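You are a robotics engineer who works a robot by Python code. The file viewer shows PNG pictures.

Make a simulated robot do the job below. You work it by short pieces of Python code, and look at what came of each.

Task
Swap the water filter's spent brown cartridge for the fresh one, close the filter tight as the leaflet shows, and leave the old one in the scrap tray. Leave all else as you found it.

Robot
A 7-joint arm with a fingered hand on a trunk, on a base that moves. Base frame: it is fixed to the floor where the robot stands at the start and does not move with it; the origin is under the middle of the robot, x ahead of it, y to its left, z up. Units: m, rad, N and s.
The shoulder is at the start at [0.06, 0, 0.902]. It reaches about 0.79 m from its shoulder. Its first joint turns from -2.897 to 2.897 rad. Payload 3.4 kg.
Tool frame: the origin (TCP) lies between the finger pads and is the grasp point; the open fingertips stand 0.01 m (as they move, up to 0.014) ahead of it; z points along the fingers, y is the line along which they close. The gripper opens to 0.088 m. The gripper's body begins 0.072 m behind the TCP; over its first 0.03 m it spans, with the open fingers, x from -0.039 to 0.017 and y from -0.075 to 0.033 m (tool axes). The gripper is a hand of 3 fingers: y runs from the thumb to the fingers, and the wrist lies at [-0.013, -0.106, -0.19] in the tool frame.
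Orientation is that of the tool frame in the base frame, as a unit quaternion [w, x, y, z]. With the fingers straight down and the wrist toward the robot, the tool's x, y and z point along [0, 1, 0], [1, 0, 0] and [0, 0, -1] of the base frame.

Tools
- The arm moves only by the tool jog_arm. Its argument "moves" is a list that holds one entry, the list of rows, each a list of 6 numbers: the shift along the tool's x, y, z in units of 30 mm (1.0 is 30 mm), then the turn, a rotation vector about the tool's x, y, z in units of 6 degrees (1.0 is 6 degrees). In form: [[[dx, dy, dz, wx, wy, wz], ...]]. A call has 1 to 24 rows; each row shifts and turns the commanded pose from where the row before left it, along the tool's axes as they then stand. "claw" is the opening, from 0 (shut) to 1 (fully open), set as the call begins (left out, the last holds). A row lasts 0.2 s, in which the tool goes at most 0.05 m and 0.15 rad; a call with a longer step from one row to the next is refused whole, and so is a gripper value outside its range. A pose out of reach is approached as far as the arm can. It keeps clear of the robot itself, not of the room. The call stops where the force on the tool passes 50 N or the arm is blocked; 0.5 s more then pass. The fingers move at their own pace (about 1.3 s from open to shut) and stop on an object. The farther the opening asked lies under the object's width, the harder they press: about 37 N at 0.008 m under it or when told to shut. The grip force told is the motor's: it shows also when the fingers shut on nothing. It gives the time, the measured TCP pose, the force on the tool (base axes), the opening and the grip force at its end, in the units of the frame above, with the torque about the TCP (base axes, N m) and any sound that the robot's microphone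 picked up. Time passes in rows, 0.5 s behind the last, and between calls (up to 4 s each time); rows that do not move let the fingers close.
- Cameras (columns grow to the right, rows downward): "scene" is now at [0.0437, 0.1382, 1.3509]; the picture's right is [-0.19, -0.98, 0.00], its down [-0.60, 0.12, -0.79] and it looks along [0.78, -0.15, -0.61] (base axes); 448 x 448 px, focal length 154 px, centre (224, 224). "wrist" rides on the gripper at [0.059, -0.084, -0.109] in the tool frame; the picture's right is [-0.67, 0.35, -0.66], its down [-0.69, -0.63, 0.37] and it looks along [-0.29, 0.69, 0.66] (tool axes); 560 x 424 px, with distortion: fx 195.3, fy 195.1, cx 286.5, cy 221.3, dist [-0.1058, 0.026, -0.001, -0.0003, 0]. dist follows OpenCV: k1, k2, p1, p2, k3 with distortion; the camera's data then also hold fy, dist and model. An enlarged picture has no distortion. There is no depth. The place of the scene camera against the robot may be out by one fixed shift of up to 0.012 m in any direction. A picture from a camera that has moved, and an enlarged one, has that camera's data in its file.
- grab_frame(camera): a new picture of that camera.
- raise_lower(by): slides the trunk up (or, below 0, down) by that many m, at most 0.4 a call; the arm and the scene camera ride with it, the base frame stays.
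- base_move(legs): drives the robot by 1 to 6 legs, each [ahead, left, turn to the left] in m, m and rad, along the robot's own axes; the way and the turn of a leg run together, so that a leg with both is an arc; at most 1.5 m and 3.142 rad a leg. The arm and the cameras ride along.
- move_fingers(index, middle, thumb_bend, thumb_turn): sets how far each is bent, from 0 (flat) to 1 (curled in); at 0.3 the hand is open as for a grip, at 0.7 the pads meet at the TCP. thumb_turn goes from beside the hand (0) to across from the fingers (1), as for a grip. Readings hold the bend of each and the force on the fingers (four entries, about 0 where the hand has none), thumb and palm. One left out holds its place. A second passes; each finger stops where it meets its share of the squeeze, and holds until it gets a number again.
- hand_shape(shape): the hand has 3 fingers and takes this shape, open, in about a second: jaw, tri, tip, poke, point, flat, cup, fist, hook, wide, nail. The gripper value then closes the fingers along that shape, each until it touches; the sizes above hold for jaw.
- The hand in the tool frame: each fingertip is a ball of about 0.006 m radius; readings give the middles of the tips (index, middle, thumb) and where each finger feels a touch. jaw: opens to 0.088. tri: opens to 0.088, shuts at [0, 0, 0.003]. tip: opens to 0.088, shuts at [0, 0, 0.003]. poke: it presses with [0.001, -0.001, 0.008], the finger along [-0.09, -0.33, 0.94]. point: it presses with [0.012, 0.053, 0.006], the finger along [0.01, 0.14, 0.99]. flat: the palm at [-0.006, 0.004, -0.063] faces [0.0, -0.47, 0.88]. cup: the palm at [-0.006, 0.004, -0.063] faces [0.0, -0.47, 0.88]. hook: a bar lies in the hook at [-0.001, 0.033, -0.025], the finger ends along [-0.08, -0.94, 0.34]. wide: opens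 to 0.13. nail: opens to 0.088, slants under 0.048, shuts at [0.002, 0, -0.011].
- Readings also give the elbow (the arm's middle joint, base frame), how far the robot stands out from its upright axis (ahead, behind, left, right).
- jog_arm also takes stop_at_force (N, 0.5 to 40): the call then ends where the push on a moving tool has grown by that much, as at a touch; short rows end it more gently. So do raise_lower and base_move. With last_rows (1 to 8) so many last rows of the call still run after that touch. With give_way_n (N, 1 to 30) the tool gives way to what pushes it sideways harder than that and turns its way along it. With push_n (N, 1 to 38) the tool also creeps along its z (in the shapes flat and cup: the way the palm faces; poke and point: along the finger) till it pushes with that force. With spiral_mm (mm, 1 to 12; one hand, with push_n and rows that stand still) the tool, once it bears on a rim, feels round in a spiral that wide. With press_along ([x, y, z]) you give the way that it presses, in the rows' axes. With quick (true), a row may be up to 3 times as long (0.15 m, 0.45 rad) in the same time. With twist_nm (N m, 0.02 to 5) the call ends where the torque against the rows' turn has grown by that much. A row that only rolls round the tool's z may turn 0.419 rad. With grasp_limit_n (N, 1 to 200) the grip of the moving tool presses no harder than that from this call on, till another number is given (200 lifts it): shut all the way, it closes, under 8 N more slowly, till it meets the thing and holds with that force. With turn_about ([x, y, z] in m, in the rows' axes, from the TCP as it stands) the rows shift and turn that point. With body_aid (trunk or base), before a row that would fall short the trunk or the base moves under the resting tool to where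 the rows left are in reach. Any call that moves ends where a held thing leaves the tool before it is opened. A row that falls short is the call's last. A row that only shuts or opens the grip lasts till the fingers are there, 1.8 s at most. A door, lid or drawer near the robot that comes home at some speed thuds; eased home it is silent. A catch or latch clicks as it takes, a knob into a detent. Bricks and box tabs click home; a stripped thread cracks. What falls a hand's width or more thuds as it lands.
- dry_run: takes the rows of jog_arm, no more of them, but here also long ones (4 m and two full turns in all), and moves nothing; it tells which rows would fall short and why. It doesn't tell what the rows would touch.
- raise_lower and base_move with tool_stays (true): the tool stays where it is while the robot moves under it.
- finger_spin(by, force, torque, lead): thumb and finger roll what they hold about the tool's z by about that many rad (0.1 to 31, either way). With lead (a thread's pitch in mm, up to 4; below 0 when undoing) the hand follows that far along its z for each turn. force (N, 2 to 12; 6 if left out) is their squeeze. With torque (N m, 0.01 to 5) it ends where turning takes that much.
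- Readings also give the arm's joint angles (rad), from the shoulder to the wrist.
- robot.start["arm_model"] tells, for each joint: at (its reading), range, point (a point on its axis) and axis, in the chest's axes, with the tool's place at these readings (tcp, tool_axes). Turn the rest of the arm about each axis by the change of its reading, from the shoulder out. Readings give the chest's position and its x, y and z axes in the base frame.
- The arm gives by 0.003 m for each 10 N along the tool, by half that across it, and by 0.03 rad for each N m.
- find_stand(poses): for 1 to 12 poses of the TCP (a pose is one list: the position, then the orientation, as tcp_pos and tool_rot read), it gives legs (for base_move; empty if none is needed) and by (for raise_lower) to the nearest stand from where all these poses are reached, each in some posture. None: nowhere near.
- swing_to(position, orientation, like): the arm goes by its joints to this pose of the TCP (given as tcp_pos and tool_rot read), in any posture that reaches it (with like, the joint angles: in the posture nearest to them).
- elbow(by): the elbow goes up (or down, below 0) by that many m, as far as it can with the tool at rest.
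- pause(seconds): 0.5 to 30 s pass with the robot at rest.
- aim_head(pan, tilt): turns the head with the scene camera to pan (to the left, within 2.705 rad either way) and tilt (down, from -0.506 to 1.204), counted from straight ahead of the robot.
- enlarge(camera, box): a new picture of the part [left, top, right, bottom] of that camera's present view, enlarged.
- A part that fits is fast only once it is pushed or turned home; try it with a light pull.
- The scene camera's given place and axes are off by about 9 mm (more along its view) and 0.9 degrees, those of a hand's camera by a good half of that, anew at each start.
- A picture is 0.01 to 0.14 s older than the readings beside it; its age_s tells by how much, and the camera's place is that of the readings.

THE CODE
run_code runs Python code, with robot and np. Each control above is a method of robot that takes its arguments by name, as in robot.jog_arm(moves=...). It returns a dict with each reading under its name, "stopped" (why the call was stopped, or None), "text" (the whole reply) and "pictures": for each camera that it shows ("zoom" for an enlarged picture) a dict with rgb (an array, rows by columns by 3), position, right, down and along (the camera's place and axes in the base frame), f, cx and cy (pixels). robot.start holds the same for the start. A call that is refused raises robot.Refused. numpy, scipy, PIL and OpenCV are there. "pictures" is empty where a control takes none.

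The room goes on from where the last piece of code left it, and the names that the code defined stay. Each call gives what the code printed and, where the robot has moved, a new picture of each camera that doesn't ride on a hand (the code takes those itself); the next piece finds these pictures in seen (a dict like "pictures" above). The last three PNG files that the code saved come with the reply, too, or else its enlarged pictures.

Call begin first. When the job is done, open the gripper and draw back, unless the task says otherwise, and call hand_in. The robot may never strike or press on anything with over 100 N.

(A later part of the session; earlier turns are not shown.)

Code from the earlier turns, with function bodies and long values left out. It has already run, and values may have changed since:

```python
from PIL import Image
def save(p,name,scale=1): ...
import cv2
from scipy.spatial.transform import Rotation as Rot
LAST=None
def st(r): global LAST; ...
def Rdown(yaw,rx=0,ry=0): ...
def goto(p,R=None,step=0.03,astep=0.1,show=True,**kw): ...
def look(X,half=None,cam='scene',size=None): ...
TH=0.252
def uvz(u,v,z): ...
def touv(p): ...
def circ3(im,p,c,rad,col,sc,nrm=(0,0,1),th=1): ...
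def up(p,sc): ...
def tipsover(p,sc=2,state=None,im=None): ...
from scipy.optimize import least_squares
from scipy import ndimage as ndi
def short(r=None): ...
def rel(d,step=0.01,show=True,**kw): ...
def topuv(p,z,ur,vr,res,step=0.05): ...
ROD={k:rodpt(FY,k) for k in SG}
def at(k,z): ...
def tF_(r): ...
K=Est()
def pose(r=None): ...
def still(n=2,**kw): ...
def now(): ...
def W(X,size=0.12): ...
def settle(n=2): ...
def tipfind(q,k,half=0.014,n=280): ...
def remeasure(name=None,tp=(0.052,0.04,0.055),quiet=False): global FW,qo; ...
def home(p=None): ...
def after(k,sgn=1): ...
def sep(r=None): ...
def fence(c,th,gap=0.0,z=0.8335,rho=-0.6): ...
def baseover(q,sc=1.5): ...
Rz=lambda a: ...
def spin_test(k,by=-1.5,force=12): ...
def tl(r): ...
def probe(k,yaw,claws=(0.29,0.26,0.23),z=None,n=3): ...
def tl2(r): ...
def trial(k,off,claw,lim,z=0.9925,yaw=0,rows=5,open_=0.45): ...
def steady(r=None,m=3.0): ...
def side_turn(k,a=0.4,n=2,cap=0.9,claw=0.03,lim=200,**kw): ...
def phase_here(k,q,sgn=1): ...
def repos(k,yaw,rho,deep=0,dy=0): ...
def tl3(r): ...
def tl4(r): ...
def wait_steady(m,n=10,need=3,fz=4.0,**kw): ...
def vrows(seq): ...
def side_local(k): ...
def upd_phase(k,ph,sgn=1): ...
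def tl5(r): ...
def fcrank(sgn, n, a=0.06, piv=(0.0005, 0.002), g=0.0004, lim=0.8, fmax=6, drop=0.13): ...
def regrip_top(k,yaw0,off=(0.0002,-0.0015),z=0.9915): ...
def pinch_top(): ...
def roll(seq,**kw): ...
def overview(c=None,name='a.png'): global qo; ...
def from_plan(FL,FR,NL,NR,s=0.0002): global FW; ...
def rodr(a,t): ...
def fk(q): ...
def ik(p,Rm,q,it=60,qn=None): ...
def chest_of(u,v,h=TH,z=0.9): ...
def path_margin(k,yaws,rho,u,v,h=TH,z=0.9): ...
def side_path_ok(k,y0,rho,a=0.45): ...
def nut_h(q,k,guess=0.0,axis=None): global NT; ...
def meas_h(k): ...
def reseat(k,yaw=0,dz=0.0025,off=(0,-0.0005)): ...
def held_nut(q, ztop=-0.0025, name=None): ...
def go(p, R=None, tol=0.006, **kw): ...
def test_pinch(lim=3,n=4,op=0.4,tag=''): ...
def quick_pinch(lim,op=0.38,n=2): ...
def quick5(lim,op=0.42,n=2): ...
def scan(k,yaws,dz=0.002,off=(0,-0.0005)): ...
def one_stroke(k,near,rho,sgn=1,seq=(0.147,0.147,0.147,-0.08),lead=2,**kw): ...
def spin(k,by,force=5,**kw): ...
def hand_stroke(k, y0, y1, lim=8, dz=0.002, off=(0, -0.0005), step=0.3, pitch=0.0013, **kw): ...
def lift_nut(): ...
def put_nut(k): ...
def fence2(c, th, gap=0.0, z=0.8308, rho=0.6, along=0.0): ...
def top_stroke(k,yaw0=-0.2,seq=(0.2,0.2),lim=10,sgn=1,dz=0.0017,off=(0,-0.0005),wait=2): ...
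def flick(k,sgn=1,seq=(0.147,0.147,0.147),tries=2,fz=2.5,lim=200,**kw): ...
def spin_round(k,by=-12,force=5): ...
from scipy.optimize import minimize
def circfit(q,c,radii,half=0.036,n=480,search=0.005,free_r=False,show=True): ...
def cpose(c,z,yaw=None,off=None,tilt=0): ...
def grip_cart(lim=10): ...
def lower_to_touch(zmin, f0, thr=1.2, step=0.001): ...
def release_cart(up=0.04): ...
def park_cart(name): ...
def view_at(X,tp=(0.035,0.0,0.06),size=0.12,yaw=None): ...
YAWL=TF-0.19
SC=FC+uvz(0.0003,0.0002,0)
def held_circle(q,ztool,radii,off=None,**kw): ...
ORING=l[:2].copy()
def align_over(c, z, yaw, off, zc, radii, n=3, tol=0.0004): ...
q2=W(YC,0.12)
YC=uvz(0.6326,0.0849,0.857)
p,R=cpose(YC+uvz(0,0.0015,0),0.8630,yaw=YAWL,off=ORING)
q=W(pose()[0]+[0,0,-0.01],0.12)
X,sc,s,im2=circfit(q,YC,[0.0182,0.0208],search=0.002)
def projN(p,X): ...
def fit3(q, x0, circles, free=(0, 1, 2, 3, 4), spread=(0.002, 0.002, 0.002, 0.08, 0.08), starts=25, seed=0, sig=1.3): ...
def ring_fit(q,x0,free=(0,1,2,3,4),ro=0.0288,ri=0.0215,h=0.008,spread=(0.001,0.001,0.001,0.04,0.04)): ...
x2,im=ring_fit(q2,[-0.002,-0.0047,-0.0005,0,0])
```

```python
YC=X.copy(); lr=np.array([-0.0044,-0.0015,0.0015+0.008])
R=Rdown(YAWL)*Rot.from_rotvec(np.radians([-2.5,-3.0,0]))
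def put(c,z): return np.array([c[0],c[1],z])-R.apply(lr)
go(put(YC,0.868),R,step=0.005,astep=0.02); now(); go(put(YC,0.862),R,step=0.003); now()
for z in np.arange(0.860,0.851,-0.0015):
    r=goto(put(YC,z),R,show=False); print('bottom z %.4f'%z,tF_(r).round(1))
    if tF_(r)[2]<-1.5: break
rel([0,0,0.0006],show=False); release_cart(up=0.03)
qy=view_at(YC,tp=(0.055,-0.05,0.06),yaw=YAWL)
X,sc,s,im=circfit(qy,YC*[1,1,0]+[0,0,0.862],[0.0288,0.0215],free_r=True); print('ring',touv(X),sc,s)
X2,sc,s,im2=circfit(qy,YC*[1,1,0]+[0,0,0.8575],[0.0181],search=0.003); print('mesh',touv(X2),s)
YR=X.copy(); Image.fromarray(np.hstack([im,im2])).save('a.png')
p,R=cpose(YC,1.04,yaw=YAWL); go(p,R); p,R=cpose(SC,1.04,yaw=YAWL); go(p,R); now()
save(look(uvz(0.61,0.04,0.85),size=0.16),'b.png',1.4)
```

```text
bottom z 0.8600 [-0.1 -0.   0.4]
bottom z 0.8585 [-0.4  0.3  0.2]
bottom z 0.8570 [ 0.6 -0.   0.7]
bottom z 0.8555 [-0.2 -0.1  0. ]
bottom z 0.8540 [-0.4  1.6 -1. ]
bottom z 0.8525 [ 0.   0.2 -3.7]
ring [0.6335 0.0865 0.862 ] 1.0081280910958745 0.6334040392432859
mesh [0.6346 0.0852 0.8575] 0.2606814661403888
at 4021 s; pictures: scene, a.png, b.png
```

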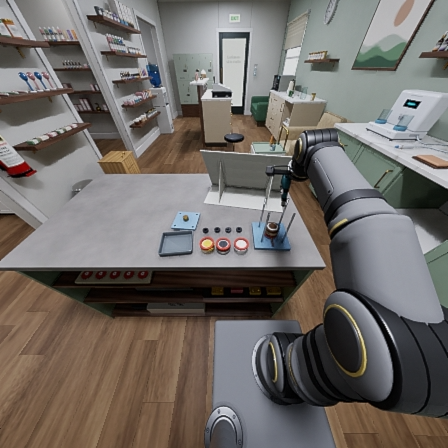

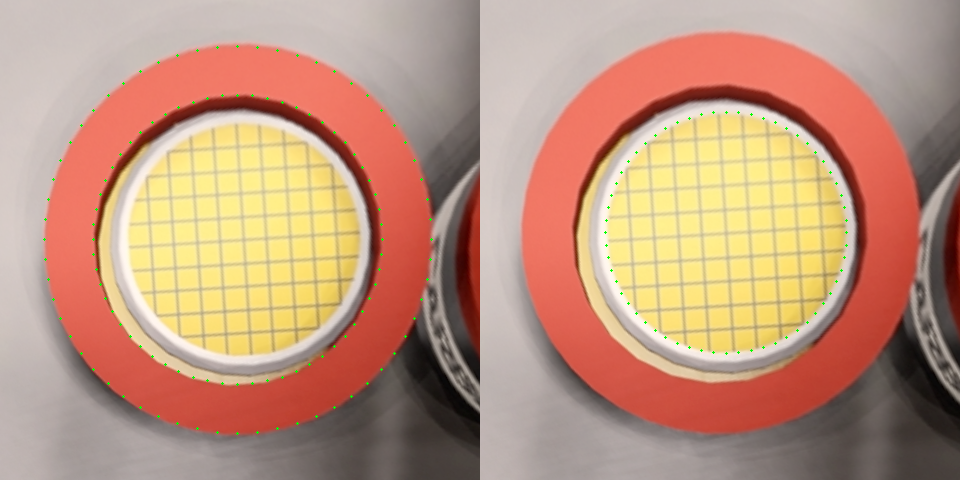

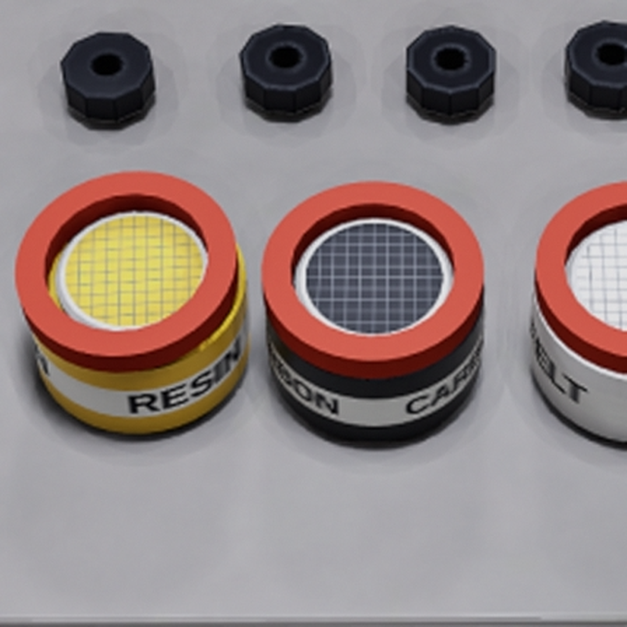

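```python
def nudge(cring,d,dist,z,rad=0.0288):
    # push a ring with the open thumb in the direction d
    d=d*[1,1,0]/np.linalg.norm(d[:2]); R=Rdown(np.arctan2(d[1],d[0])); th=np.array(LAST['fingertips'][2])
    def P(gap,zz): return np.array([cring[0],cring[1],zz])-d*(rad+0.006+gap)-R.apply(th)
    return P,R
still(3,claw=1.0); print(LAST['fingertips'])
d=X2-YR; print(touv(d)); P,R=nudge(YR,d,0.0025,0.859); print('yaw',np.degrees(np.arctan2(d[1],d[0])-TH))
go(P(0.006,1.03),R); go(P(0.006,0.875),R,step=0.02); now(); settle(1); go(P(0.006,0.8592),R,step=0.005); now()
ims=[]
for gap in [0.001,-0.001,-0.0025]:
    r=goto(P(gap,0.8592),R,step=0.002,show=False); tl5(r)
q=W(YR,0.11); save(q,'c.png',1.2)
goto(P(0.006,0.8592),R,step=0.004,show=False); rel([0,0,0.035],show=False)
def check_ring(c,ztop,tp=(0.055,-0.05,0.06),yaw=None,name='a.png'):
    q=view_at(c*[1,1,0]+[0,0,ztop],tp=tp,yaw=yaw)
    X,sc,s,im=circfit(q,c*[1,1,0]+[0,0,ztop],[0.0288,0.0215],free_r=True); X2,_,s2,im2=circfit(q,c*[1,1,0]+[0,0,ztop-0.0045],[0.0181],search=0.003)
    print('ring',touv(X),'scale %.3f'%sc,'mesh',touv(X2),'ring-mesh',(touv(X-X2)*1000).round(1)[:2]); Image.fromarray(np.hstack([im,im2])).save(name); return X,X2
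YR,YC=check_ring(YC,0.862,yaw=YAWL)
p,R=cpose(YC,1.04,yaw=YAWL); go(p,R); p,R=cpose(SC,1.04,yaw=YAWL); go(p,R); now()
save(look(uvz(0.61,0.04,0.85),size=0.16),'b.png',1.4)
```

```text
[[0.0048, 0.0484, 0.0028], [-0.0105, 0.0503, 0.0025], [-0.0005, -0.0496, 0.0011]]
[ 0.001  -0.0013 -0.0045]
yaw -51.924354130680584
yaw -0.91 Ft [0.1 0.  0.1] Mz 0.0 g 0.0 [0.1, 0.1, 0.0] tips [[5, 48, 3], [-10, 50, 2], [0, -50, 1]] touch []  
yaw -0.91 Ft [-0.5  0.3  0.3] Mz -0.04 g 0.1 [0.0, 0.1, 0.1] tips [[5, 48, 3], [-10, 50, 2], [0, -50, 1]] touch []  
yaw -0.91 Ft [ 0.1 -0.6 -0.2] Mz 0.01 g 0.2 [0.1, 0.0, 0.1] tips [[5, 48, 3], [-10, 50, 2], [0, -50, 1]] touch []  
ring [0.6348 0.084  0.862 ] scale 0.996 mesh [0.6345 0.0847 0.8575] ring-mesh [ 0.3 -0.7]
at 4046 s; pictures: scene, c.png, a.png, b.png
```

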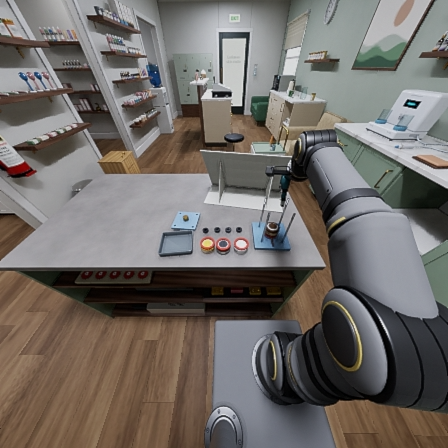

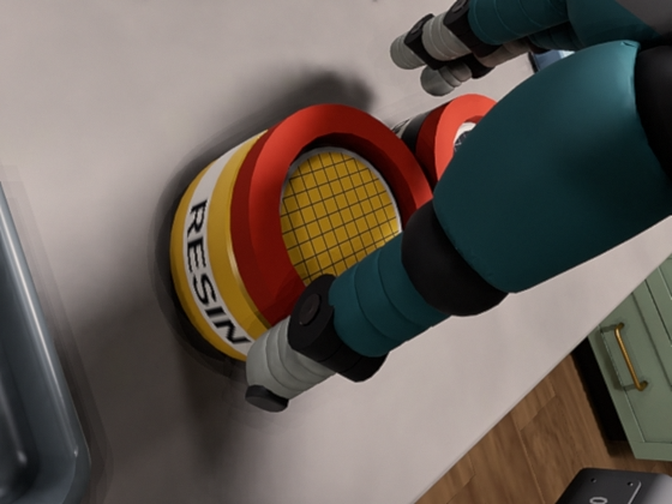

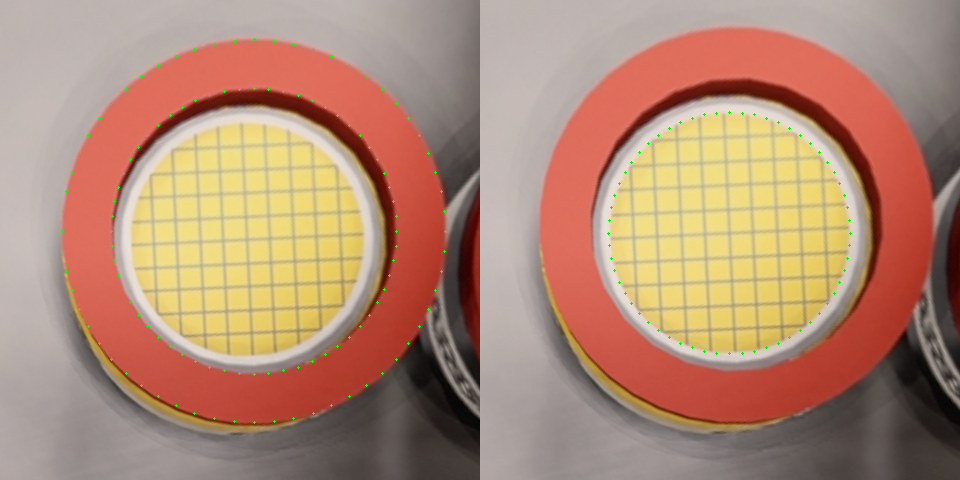

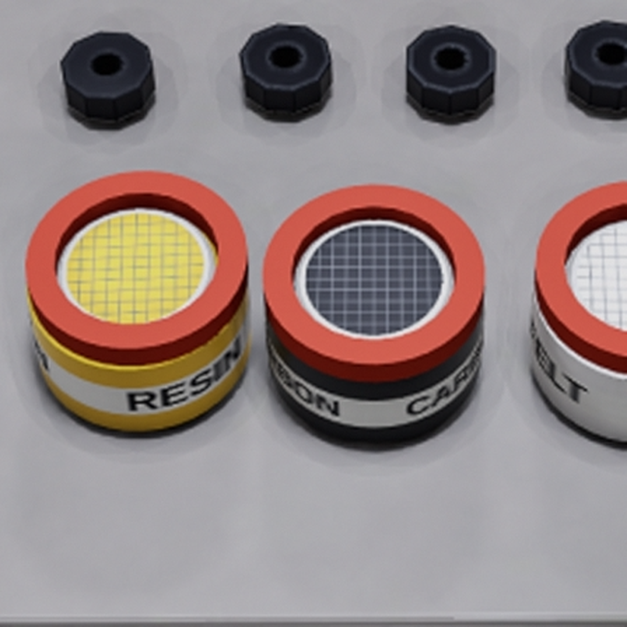

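```python
OFFC=np.array([-0.0018,-0.003])
p,R=cpose(SC,0.93,yaw=YAWL); r=go(p,R,step=0.012,stop_at_force=3); now(); settle(1)
p,R=cpose(SC,0.8805,yaw=YAWL)
if not r['stopped']: r=go(p,R,step=0.004,stop_at_force=2.5)
now(); short()
q=W(at('K',0.88),0.13); Image.fromarray(tipsover(q,1.2)).save('a.png'); save(look(at('K',0.95),size=0.26),'c.png',1.4)
```

```text
t4057 uvz [ 0.6982 -0.1787  0.8806] rot [-0.001  0.     0.245] F [0.4, 0.5, -0.6] M [0.0, -0.01, 0.03] gap 0.087 grip 0.0 ff [0.1, 0.1, 0.0, 0.0, 0.0, 0.1]
   >> mean force: [0.42, -0.27, 0.0]
at 4057 s; pictures: scene, a.png, c.png
```

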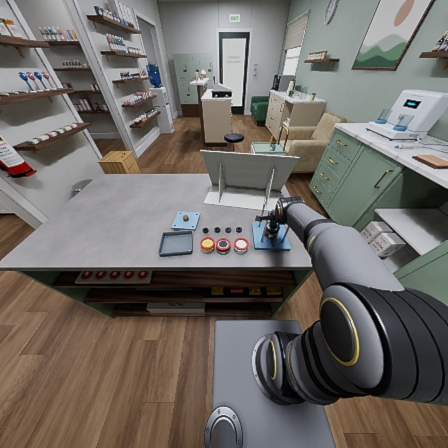

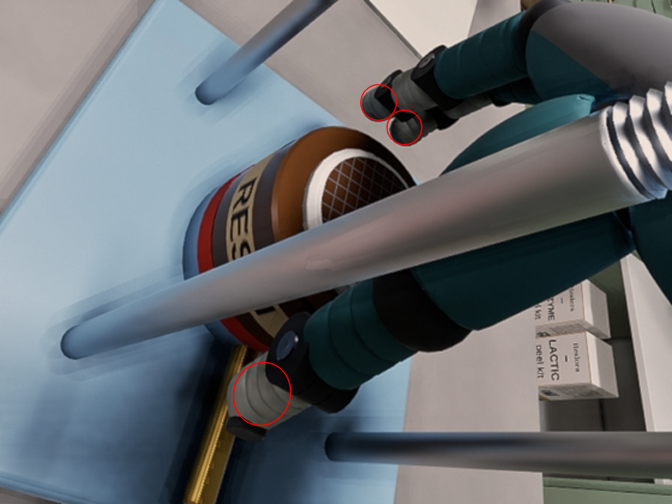

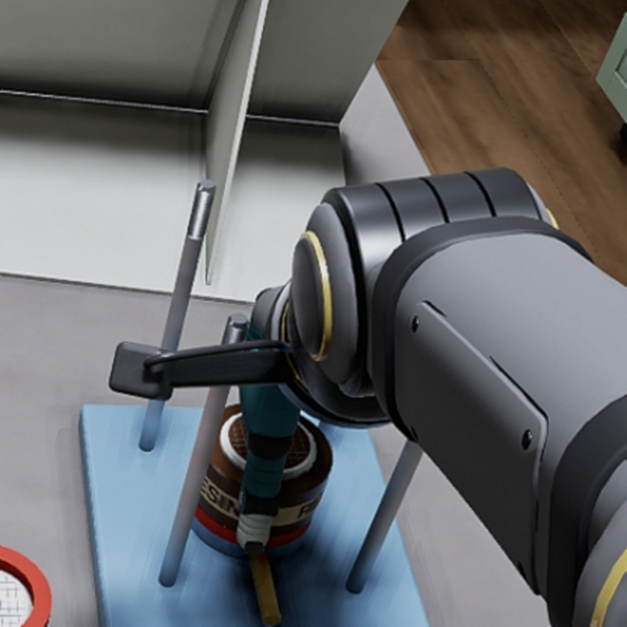

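```python
grip_cart(); PB=pose(); TB=np.array(LAST['fingertips'])
if np.linalg.norm(tF_(LAST))<3:
    for i in range(4):
        r=rel([0,0,0.006],step=0.003,show=False); tl5(r)
        if np.linalg.norm(tF_(r))>5: break
q=W(pose()[0]+[0,0,-0.015],0.13); save(q,'a.png',1.2); save(look(at('K',0.88),size=0.16),'c.png',1.2)
```

```text
yaw -0.24 Ft [ 0.  -0.2 -0.1] Mz 0.02 g 2.8 [0.0, 1.3, 1.4] tips [[5, 44, 3], [-9, 31, 3], [0, -36, 3]] touch [[-8, 26, 3], [1, -31, 3]]  
yaw -0.24 Ft [-0.1 -1.   0.1] Mz 0.01 g 9.9 [0.0, 5.0, 6.3] tips [[5, 37, 6], [-11, 31, 4], [2, -33, 3]] touch [[-8, 28, 5], [1, -29, 3]]  
yaw -0.24 Ft [ 0.3 -1.3  1.3] Mz -0.01 g 10.2 [0.0, 6.2, 7.3] tips [[5, 35, 6], [-11, 31, 4], [1, -34, 4]] touch [[-8, 28, 4], [1, -29, 3]]  
yaw -0.24 Ft [-0.2 -3.   1.6] Mz -0.01 g 9.7 [0.0, 5.2, 8.2] tips [[5, 35, 6], [-11, 31, 4], [0, -34, 3]] touch [[-8, 26, 4], [0, -30, 3]]  
yaw -0.25 Ft [-0.4  0.4  0.7] Mz 0.01 g 10.3 [0.0, 7.1, 7.1] tips [[5, 35, 6], [-10, 31, 4], [0, -34, 3]] touch [[-8, 28, 4], [0, -29, 2]]  
yaw -0.25 Ft [0.2 0.1 1.1] Mz 0.0 g 10.1 [0.2, 7.5, 7.7] tips [[5, 33, 5], [-10, 31, 4], [0, -34, 3]] touch [[-8, 28, 5], [1, -29, 2]]
at 4064 s; pictures: scene, a.png, c.png
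```

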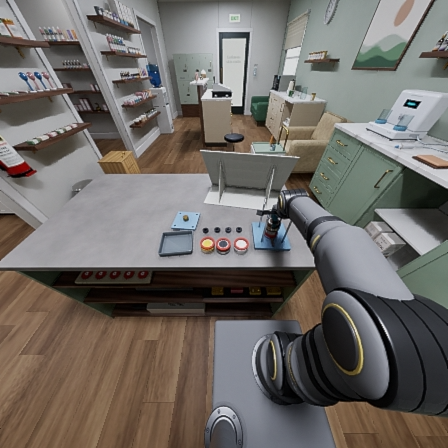

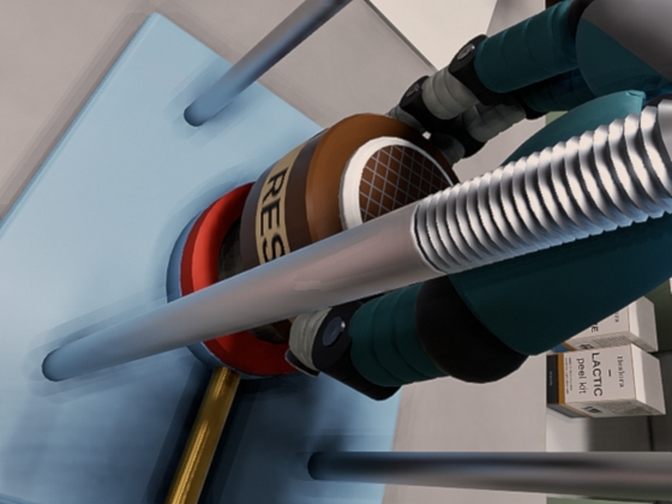

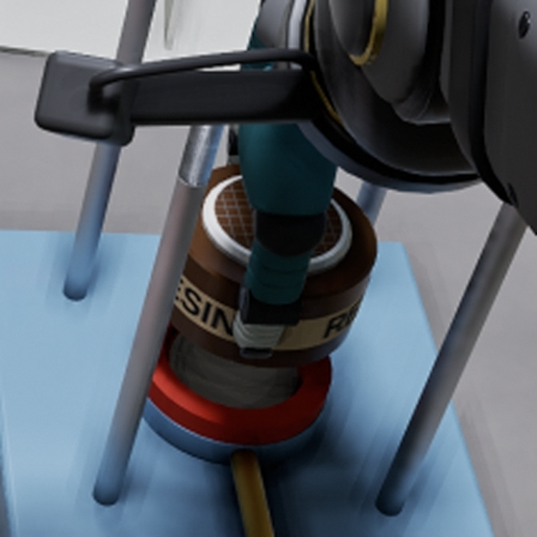

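```python
tl5(still(4)); t,R=pose(); go([t[0],t[1],1.045],R,step=0.012); tl5(LAST)
R=Rdown(TH); TRAY=uvz(0.655,0.225,0)
go(uvz(0.66,0.0,1.04),R,step=0.02); go(TRAY+[0,0,0.93],R,step=0.02); now()
q=W(TRAY+[0,0,0.83],0.22); Image.fromarray(topuv(q,0.84,(0.57,0.75),(0.13,0.33),0.0003,step=0.02)).save('b.png')
go(TRAY+[0,0,0.868],R,step=0.012); now(); tl5(LAST)
save(W(TRAY+[0,0,0.84],0.2),'a.png',1.2)
```

```text
yaw -0.25 Ft [0.  0.2 1.3] Mz -0.01 g 9.9 [0.4, 7.6, 8.1] tips [[5, 33, 5], [-10, 31, 4], [2, -33, 3]] touch [[4, 28, 5], [-7, 28, 4], [1, -28, 3]]  
yaw -0.25 Ft [-0.9 -0.5  1.6] Mz 0.02 g 9.5 [0.5, 7.7, 8.4] tips [[5, 33, 5], [-10, 31, 4], [-1, -33, 4]] touch [[3, 28, 5], [-9, 29, 4], [0, -28, 3]]  
yaw -0.00 Ft [-0.5  0.1  1. ] Mz -0.01 g 10.3 [0.2, 7.8, 8.1] tips [[5, 33, 6], [-9, 31, 3], [-1, -33, 4]] touch [[-8, 28, 3], [0, -28, 3]]
at 4076 s; pictures: scene, b.png, a.png
```

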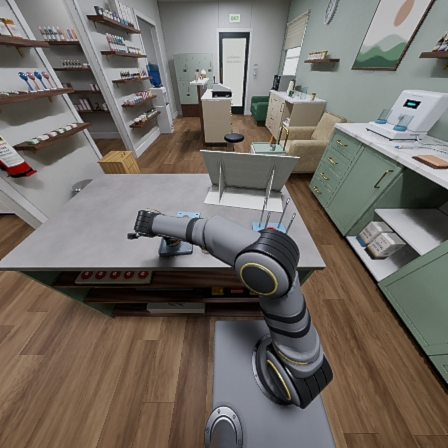

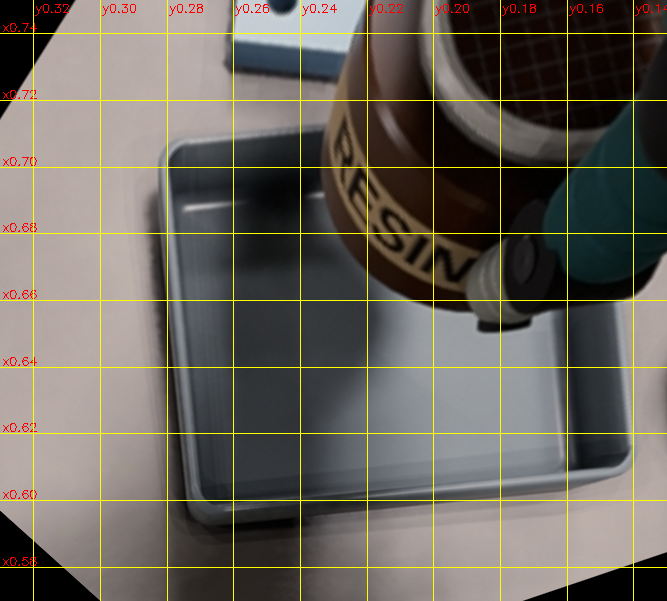

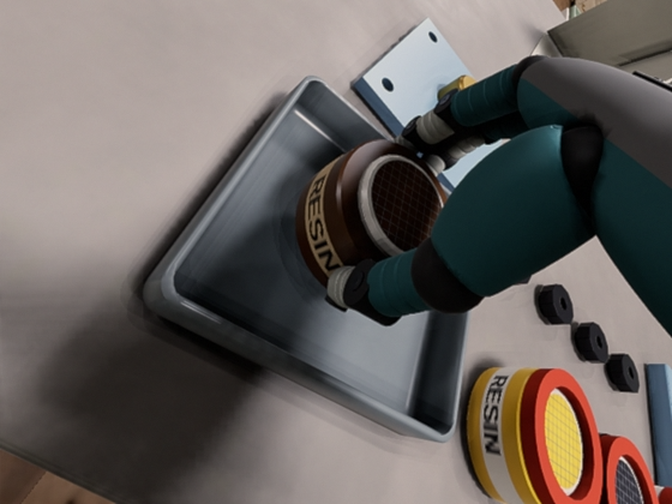

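```python
rel(uvz(0.002,-0.008,0),show=False)
lower_to_touch(0.842,-0.3)
still(3,claw=0,grasp_limit_n=2); still(5,claw=0.85); K.fixedgrip=True; rel([0,0,0.05],show=False); now()
save(W(TRAY+[0,0,0.84],0.2),'a.png',1.2)
go(uvz(0.65,0.1,0.96),Rdown(TH)); still(2,claw=1); go(uvz(0.65,-0.02,1.05),Rdown(TH)); home(); remeasure()
qb=view_at(at('K',0.857),tp=(0.055,-0.06,0.17),size=0.16)
for z,rr in [(0.857,0.0288),(0.857,0.0215),(0.853,0.020)]:
    X,sc,s,im=circfit(qb,at('K',z),[rr],free_r=True,search=0.003); print('z',z,'r %.4f'%(rr*sc),(touv(X-at('K',z))*1000).round(1),round(s,3))
R1,sc,s,imb=circfit(qb,at('K',0.857),[0.0288,0.0215]); Image.fromarray(imb).resize((720,720)).save('b.png')
print([(kk,(touv(tipfind(qb,kk)[0]-ROD[kk])*1000).round(1)[:2]) for kk in ['NL','FL','FR','NR']]); save(qb,'c.png',1.2)
```

```text
touch at [0.6578 0.2181 0.8506] True
  z 0.8504 [-0.2  0.  -0.1]
  z 0.8501 [-0.2  0.1 -2.1]
home [0.049, -0.236, 0.164, 1.641, -0.042, 1.093, 0.131] None
resid mm 0.61 shift [-0.0017 -0.0007] 0.002 filter [ 0.6945 -0.1803  0.9991] 0.19806982637306825
from start [ 0.0167 -0.0056] -2.8
z 0.857 r 0.0289 [ 1. -0.  0.] 0.345
z 0.857 r 0.0214 [1.4 0.1 0. ] 0.346
z 0.853 r 0.0199 [ 0.6 -0.3  0. ] 0.346
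[('NL', array([  4.7, -10.3])), ('FL', array([11., 11.])), ('FR', array([-0.4,  4.4])), ('NR', array([2.7, 7.9]))]
at 4104 s; pictures: scene, a.png, b.png, c.png
```

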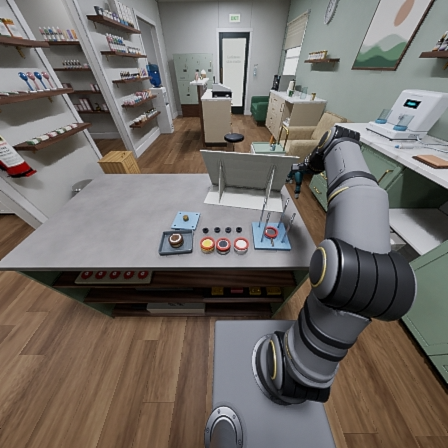

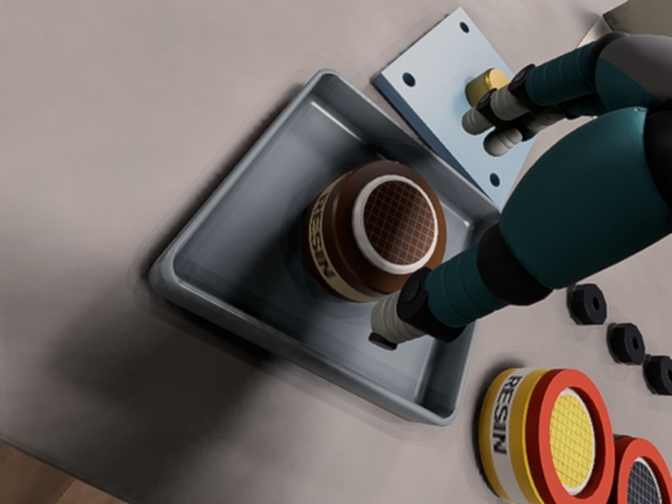

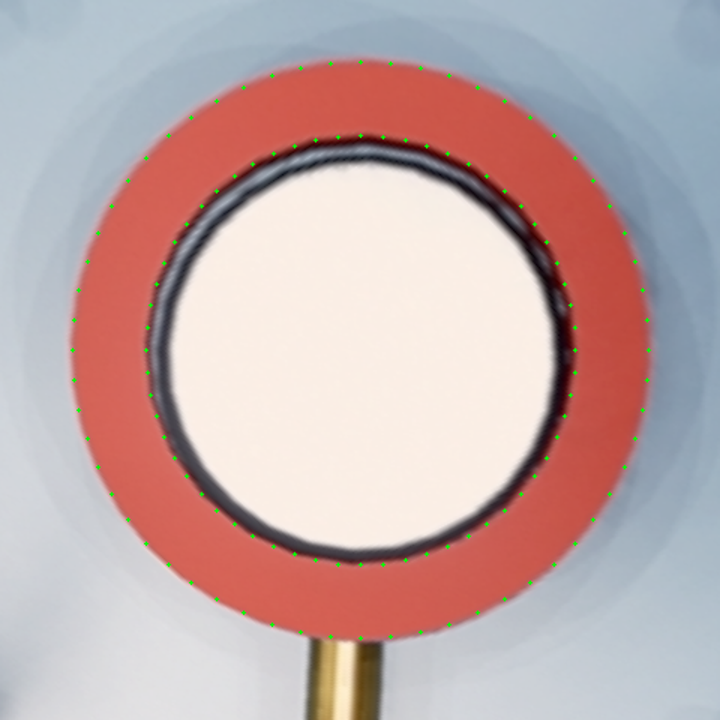

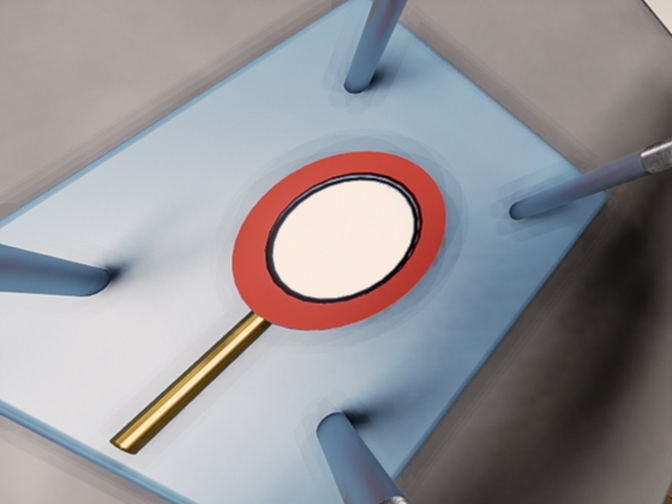

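```python
print(touv(R1))
def pick_cart(c,ztop,zt,yaw,lim=11):
    # c: axis of the cartridge; ztop: top of the ring on it; returns the axis in the tool frame
    p,R=cpose(c,1.04,yaw=yaw); go(p,R); p,R=cpose(c,zt+0.03,yaw=yaw); go(p,R,step=0.02); now(); settle(1)
    p,R=cpose(c,zt,yaw=yaw); go(p,R,step=0.008); now(); t,R=pose(); ax=R.inv().apply(c*[1,1,0]+[0,0,t[2]]-t); zr=t[2]-ztop
    q0=W(c*[1,1,0]+[0,0,ztop-0.01],0.12); l0,im0=held_circle(q0,zr,[0.0288,0.0215],off=ax[:2],search=0.003)
    grip_cart(lim); r=still(2); tl5(r)
    rel([0,0,0.02],step=0.005,show=False); now(); tl5(LAST)
    q1=W(pose()[0]+[0,0,0.005],0.12); l1,im1=held_circle(q1,zr,[0.0288,0.0215],off=l0[:2],search=0.003)
    T=np.array(LAST['fingertips']); print('axis before',(ax*1000).round(1),'after',((ax+l1-l0)*1000).round(1),'tips mid y %.1f'%(1000*((T[0,1]+T[1,1])/2+T[2,1])/2))
    Image.fromarray(np.hstack([im0,im1])).save('a.png'); return (ax+l1-l0)[:2],t[2],l1
go(pose()[0]*[1,1,0]+[0,0,1.045],Rdown(TH))
oc,zg,l1=pick_cart(YC,0.862,0.8475,YAWL)
```

```text
[ 0.6956 -0.1804  0.857 ]
held circle in tool [ -2.5  -3.8 -13.6] scale 1.000 score 0.30
yaw -0.24 Ft [-0.1 -0.   0.1] Mz 0.02 g 3.0 [0.0, 1.5, 1.7] tips [[4, 44, 4], [-10, 34, 3], [1, -34, 2]] touch [[-7, 29, 4], [1, -28, 3]]  
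yaw -0.24 Ft [ 0.1 -0.1 -0.1] Mz -0.03 g 11.0 [1.7, 6.8, 8.1] tips [[5, 36, 5], [-10, 34, 3], [1, -30, 2]] touch [[4, 30, -13], [-8, 31, 2], [0, -26, 2]]  
yaw -0.24 Ft [-0.2  0.3  0.1] Mz -0.01 g 10.8 [1.2, 7.0, 8.4] tips [[5, 36, 5], [-10, 34, 3], [1, -30, 2]] touch [[5, 32, 2], [-8, 30, 3], [1, -26, 3]]  
yaw -0.24 Ft [ 0.2 -0.1  1.4] Mz 0.01 g 11.2 [1.3, 7.0, 8.2] tips [[5, 36, 5], [-9, 34, 4], [1, -30, 2]] touch [[5, 30, 4], [-9, 31, 5], [1, -25, 3]]  
held circle in tool [  0.   -4.9 -13.6] scale 1.000 score 0.19
axis before [-1.8 -3.3  0. ] after [ 0.7 -4.4  0. ] tips mid y 2.1
at 4121 s; pictures: scene, a.png
```

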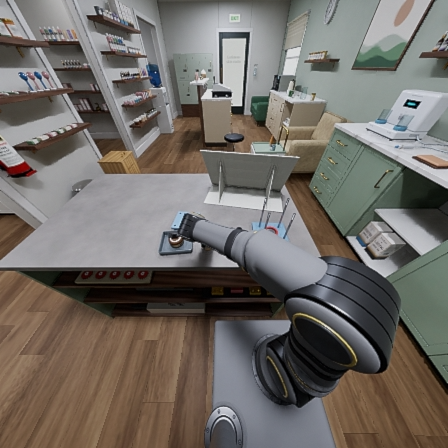

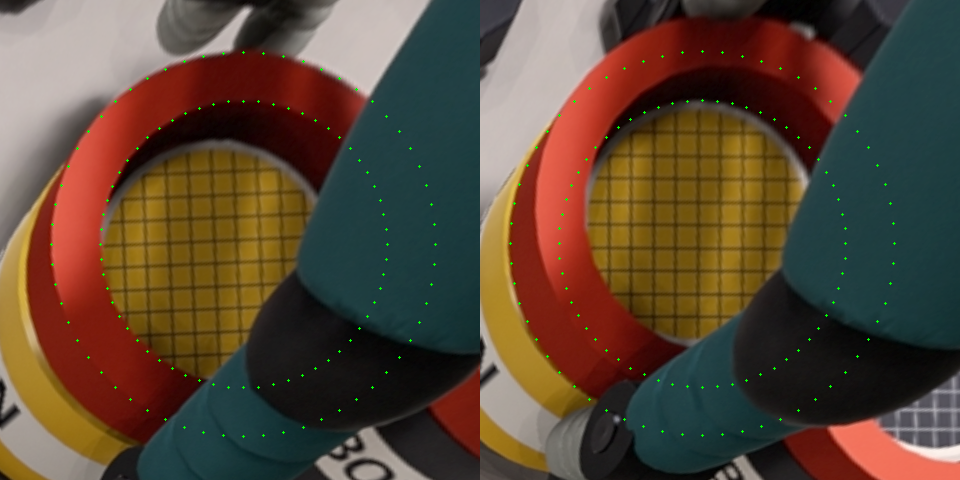

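```python
rel([0,0,-0.015],step=0.005,show=False); lower_to_touch(0.842,-0.3); release_cart(up=0.06)
for c in [0.8,0.7,0.6]: tl5(still(2,claw=c,grasp_limit_n=3))
st(robot.hand_shape(shape='jaw')); print(LAST['bend']); tl5(still(2,claw=1))
tl5(still(2,claw=0.8)); tl5(still(1,claw=0,grasp_limit_n=3)); tl5(still(3,claw=1))
YR,YC=check_ring(YC+uvz(0.004,-0.001,0),0.862,yaw=YAWL)
```

```text
touch at [0.6391 0.0861 0.8497] True
  z 0.8498 [0.4 0.  0.5]
  z 0.8494 [-0.9 -0.1 -2.3]
yaw -0.24 Ft [ 0.1  0.1 -0.1] Mz -0.04 g 0.0 [0.1, 0.1, 0.0] tips [[5, 42, 3], [-10, 41, 4], [0, -43, 3]] touch []  
yaw -0.24 Ft [-0.1  0.   0.2] Mz -0.02 g 0.1 [0.1, 0.0, 0.0] tips [[5, 36, 3], [-9, 37, 4], [0, -37, 2]] touch []  
yaw -0.24 Ft [ 0.1  0.1 -0.1] Mz 0.0 g 0.1 [0.1, 0.0, 0.0] tips [[5, 31, 3], [-9, 32, 3], [0, -34, 3]] touch []  
[0.33, 0.3, 0.33, 0.98]
yaw -0.24 Ft [-0.2  0.1  0. ] Mz 0.0 g 0.0 [0.0, 0.2, 0.1] tips [[5, 50, 2], [-9, 50, 3], [-1, -50, 0]] touch []  
yaw -0.24 Ft [-0.1  0.   0.2] Mz -0.01 g 0.1 [0.1, 0.1, 0.1] tips [[5, 42, 3], [-9, 40, 3], [0, -42, 3]] touch []  
yaw -0.24 Ft [ 0.  -0.2  0.2] Mz -0.01 g 2.6 [0.0, 0.1, 0.0] tips [[5, 0, 3], [-10, 2, 3], [-1, -7, 2]] touch []  
yaw -0.24 Ft [-0.  0.  0.] Mz -0.03 g 0.0 [0.0, 0.1, 0.0] tips [[5, 48, 2], [-9, 50, 4], [0, -51, 1]] touch []  
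ring [0.6389 0.0842 0.862 ] scale 0.995 mesh [0.6395 0.0846 0.8575] ring-mesh [-0.6 -0.4]
at 4149 s; pictures: scene, a.png
```

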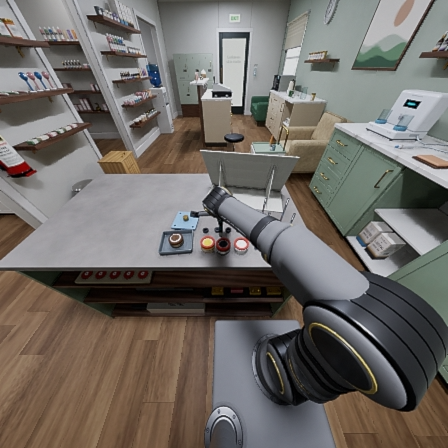

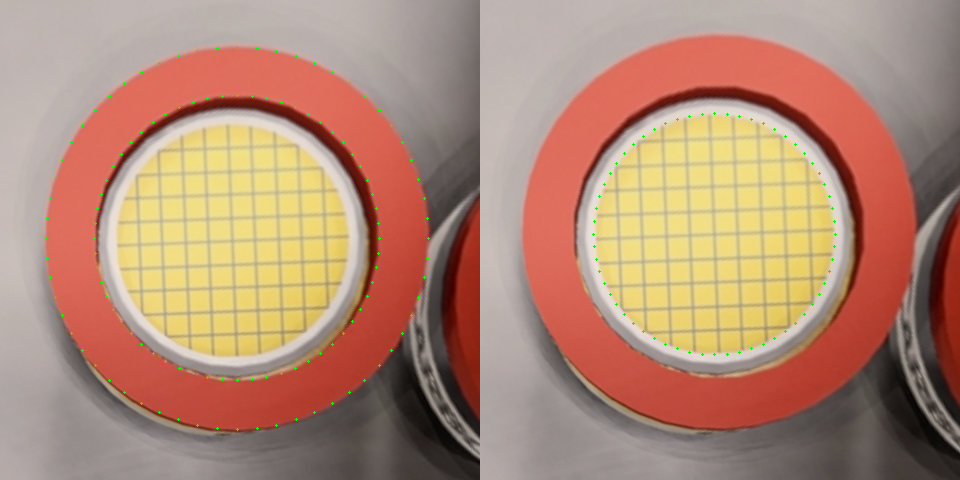

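```python
def grip_cart(lim=10):
    K.fixedgrip=False
    tl5(still(3,claw=0.75,grasp_limit_n=200))
    for i in range(4):
        r=still(2,claw=0,grasp_limit_n=5)
        if r['finger forces'][4]>1.5 and min(r['finger forces'][0],r['finger forces'][1])>0.5: break
    tl5(r); r=still(3,claw=0,grasp_limit_n=lim); tl5(r); return r
def pick_cart(c,ztop,zt,yaw,lim=11):
    still(2,claw=0.9,grasp_limit_n=200)
    p,R=cpose(c,max(pose()[0][2],zt+0.06),yaw=yaw); go(p,R); p,R=cpose(c,zt+0.03,yaw=yaw); go(p,R,step=0.02); now(); settle(1)
    p,R=cpose(c,zt,yaw=yaw); go(p,R,step=0.008); now(); t,R=pose(); ax=R.inv().apply(c*[1,1,0]+[0,0,t[2]]-t); zr=t[2]-ztop
    q0=W(c*[1,1,0]+[0,0,ztop-0.01],0.12); l0,im0=held_circle(q0,zr,[0.0288,0.0215],off=ax[:2],search=0.003)
    grip_cart(lim)
    rel([0,0,0.02],step=0.005,show=False); now(); tl5(LAST); T=np.array(LAST['fingertips']); ym=((T[0,1]+T[1,1])/2+T[2,1])/2
    q1=W(pose()[0]+[0,0,0.005],0.12); l1,im1=held_circle(q1,zr,[0.0288,0.0215],off=[l0[0],ym],search=0.003)
    print('axis before',(ax*1000).round(1),'after',((ax+l1-l0)*1000).round(1),'tips mid y %.1f'%(1000*ym))
    Image.fromarray(np.hstack([im0,im1])).save('a.png'); return (ax+l1-l0)[:2],t[2],l1
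oc,zg,l1=pick_cart(YC,0.862,0.8475,YAWL)
```

```text
held circle in tool [ -3.5  -4.  -14.4] scale 1.000 score 0.27
yaw -0.24 Ft [ 0.2 -0.2 -0.1] Mz -0.01 g 0.2 [0.0, 0.0, 0.1] tips [[5, 39, 4], [-9, 39, 4], [-1, -39, 3]] touch []  
yaw -0.24 Ft [ 0.2  0.  -0.1] Mz -0.04 g 4.4 [2.1, 1.8, 4.0] tips [[6, 32, 4], [-9, 33, 4], [1, -34, 3]] touch [[5, 28, 4], [-8, 27, 3], [0, -30, 3]]  
yaw -0.24 Ft [-0.2  0.1 -0.1] Mz 0.03 g 10.9 [6.4, 3.8, 10.0] tips [[5, 31, 4], [-10, 31, 3], [1, -34, 3]] touch [[4, 28, 3], [-8, 26, 2], [0, -30, 3]]  
yaw -0.24 Ft [0.  0.1 0.9] Mz 0.01 g 11.1 [6.5, 3.8, 10.2] tips [[5, 31, 4], [-10, 31, 3], [1, -34, 3]] touch [[4, 27, 3], [-8, 27, 3], [0, -31, 2]]  
held circle in tool [ -3.4  -3.  -14.4] scale 1.000 score 0.27
axis before [-2.2 -2.8 -0. ] after [-2.1 -1.8 -0. ] tips mid y -1.2
at 4162 s; pictures: scene, a.png
```

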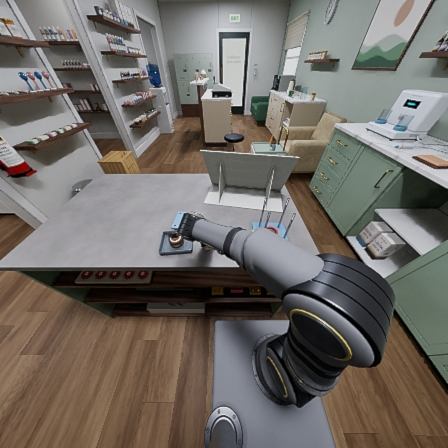

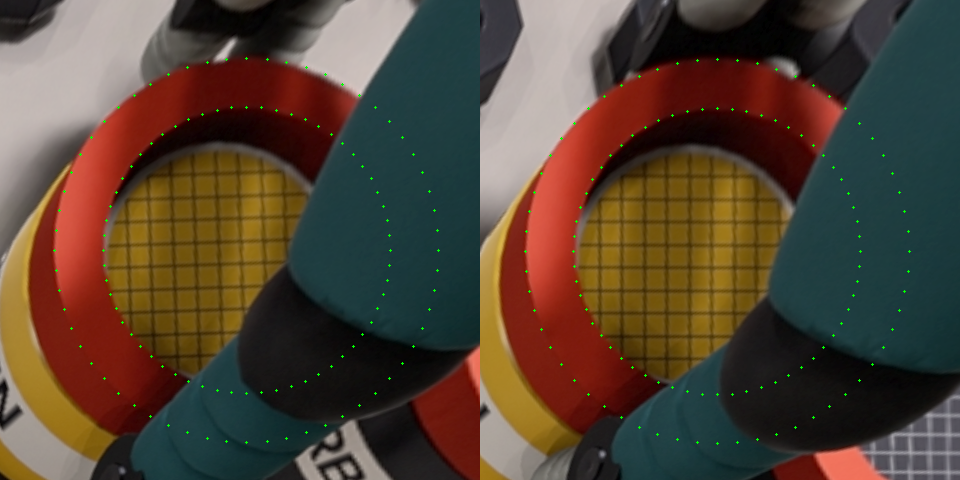

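```python
def seat_cart(c,oc,zseat,yaw,thr=1.5):
    t,R=pose(); go([t[0],t[1],1.05],R,step=0.015)
    p,R=cpose(c,1.05,yaw=yaw,off=oc); go(p,R,step=0.02); now()
    p,R=cpose(c,zseat+0.02,yaw=yaw,off=oc); r=go(p,R,step=0.012,stop_at_force=4); now(); settle(1)
    if r['stopped']: raise RuntimeError('touch')
    p,R=cpose(c,zseat+0.008,yaw=yaw,off=oc); go(p,R,step=0.004); now(); print('at',touv(pose()[0]),'aim',touv(p))
    for dz in [0.006,0.0045,0.003,0.0015,0.0,-0.001,-0.002,-0.003]:
        p,R=cpose(c,zseat+dz,yaw=yaw,off=oc); r=goto(p,R,show=False); f=tF_(r); print('  dz %.1f'%(dz*1000),'z %.4f'%r['tcp_pos'][2],f.round(1),r.get('sound',''))
        if f[2]<-thr: break
    return dz
dz=seat_cart(R1,np.array([-0.0023,-0.0018]),zg+0.033,YAWL)
save(W(at('K',0.865),0.11),'a.png',1.3); save(look(at('K',0.87),size=0.13),'b.png',1.3)
```

```text
at [ 0.698  -0.1786  0.8888] aim [ 0.6979 -0.1786  0.8886]
  dz 6.0 z 0.8859 [0.6 0.1 1.3] 
  dz 4.5 z 0.8857 [ 0.1 -0.1  0.4] 
  dz 3.0 z 0.8836 [ 1.3 -0.2 -2.3]
at 4183 s; pictures: scene, a.png, b.png
```

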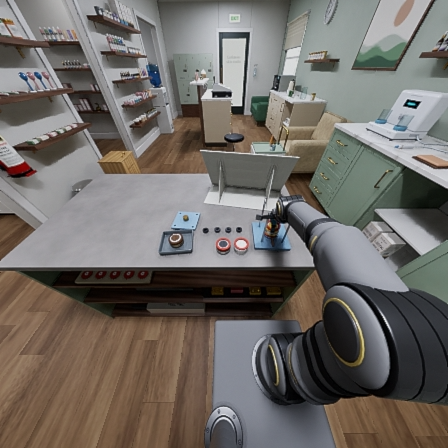

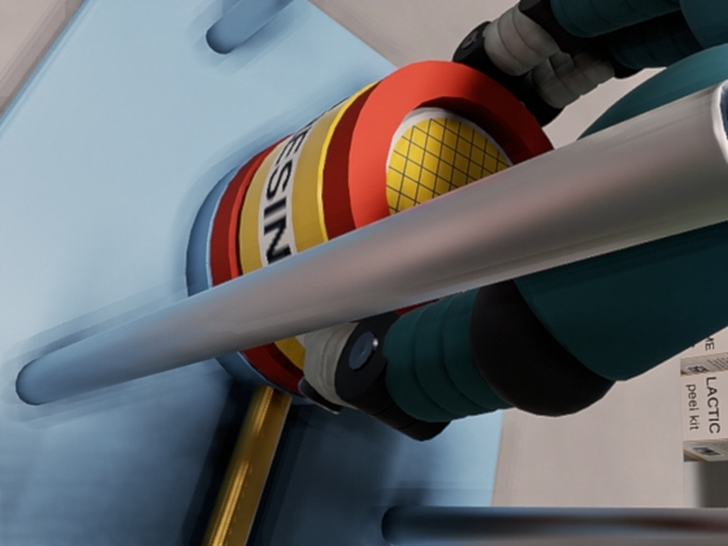

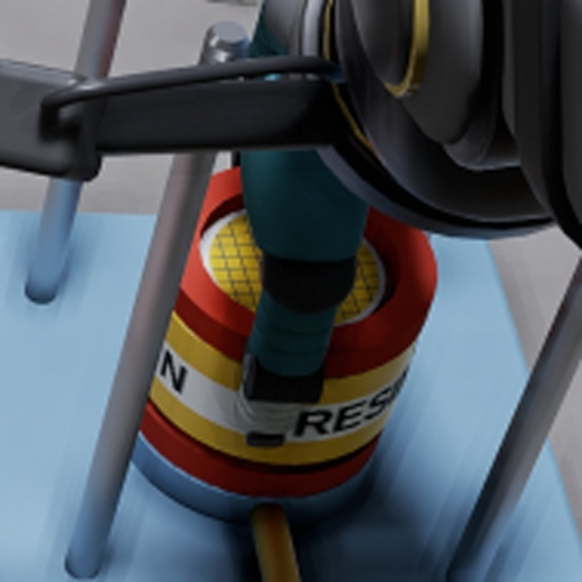

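```python
q=W(R1+uvz(-0.008,0.027,0.0),0.05); im=up(q,1.6)
for z,rr,col in [(0.857,0.0288,(0,255,0)),(0.849,0.0288,(0,255,255))]: circ3(im,q,R1*[1,1,0]+[0,0,z],rr,col,1.6)
Image.fromarray(im).save('a.png'); save(q,'c.png',1.6)
save(look(R1+uvz(-0.025,-0.015,0.02),size=0.1),'b.png',1.6)
```

```text
at 4183 s; pictures: a.png, c.png, b.png
```

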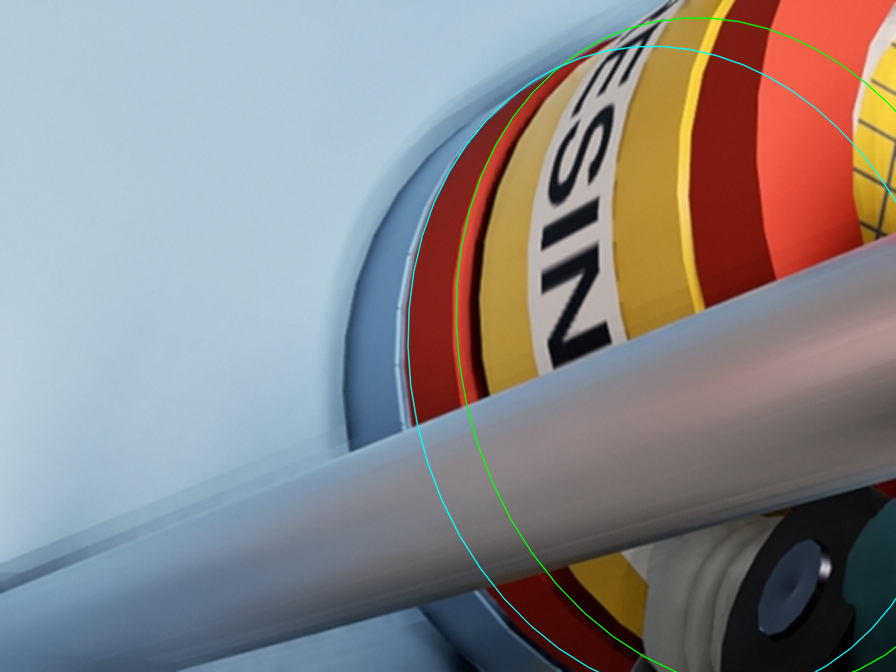

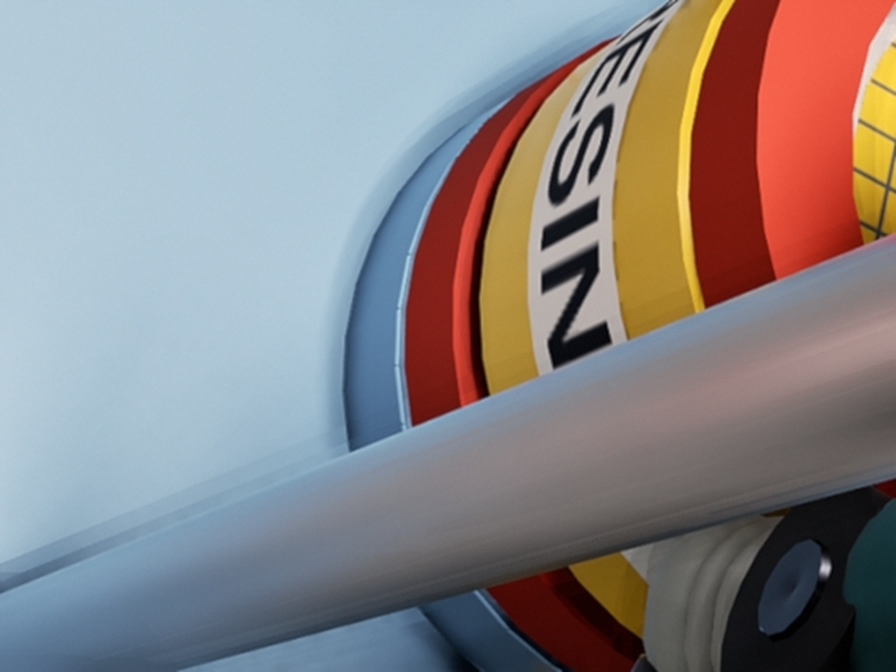

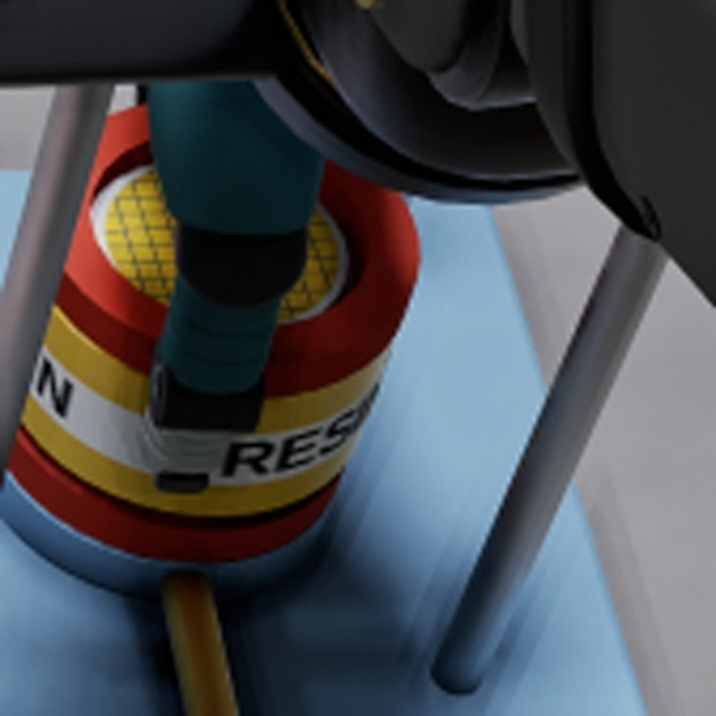

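```python
z0=LAST['tcp_pos'][2]; pa=pose()[0]
r=still(3,push_n=5,spiral_mm=2.5); short(r); print('moved',(touv(np.array(r['tcp_pos'])-pa)*1000).round(1))
q=W(R1+uvz(-0.008,0.027,0.0),0.05); save(q,'c.png',1.6)
save(look(R1+uvz(-0.025,-0.015,0.02),size=0.1),'b.png',1.6)
```

```text
t4199 uvz [ 0.6967 -0.1781  0.881 ] rot [0.016 0.011 0.255] F [1.1, 0.0, 4.1] M [-0.02, -0.08, -0.05] gap 0.0495 grip 11.1 ff [7.0, 4.7, 0.0, 0.0, 10.7, 0.0]
   >> mean force: [-0.57, 0.78, 2.27]
   >> touch: [[0.0045, 0.0275, 0.0029], [-0.0086, 0.0268, 0.0034], [0.0004, -0.0301, 0.0022]]
   >> the tool went since the first touch: [-0.0014, 0.0002, -0.0029]
moved [-1.   0.3 -2.6]
at 4199 s; pictures: scene, c.png, b.png
```

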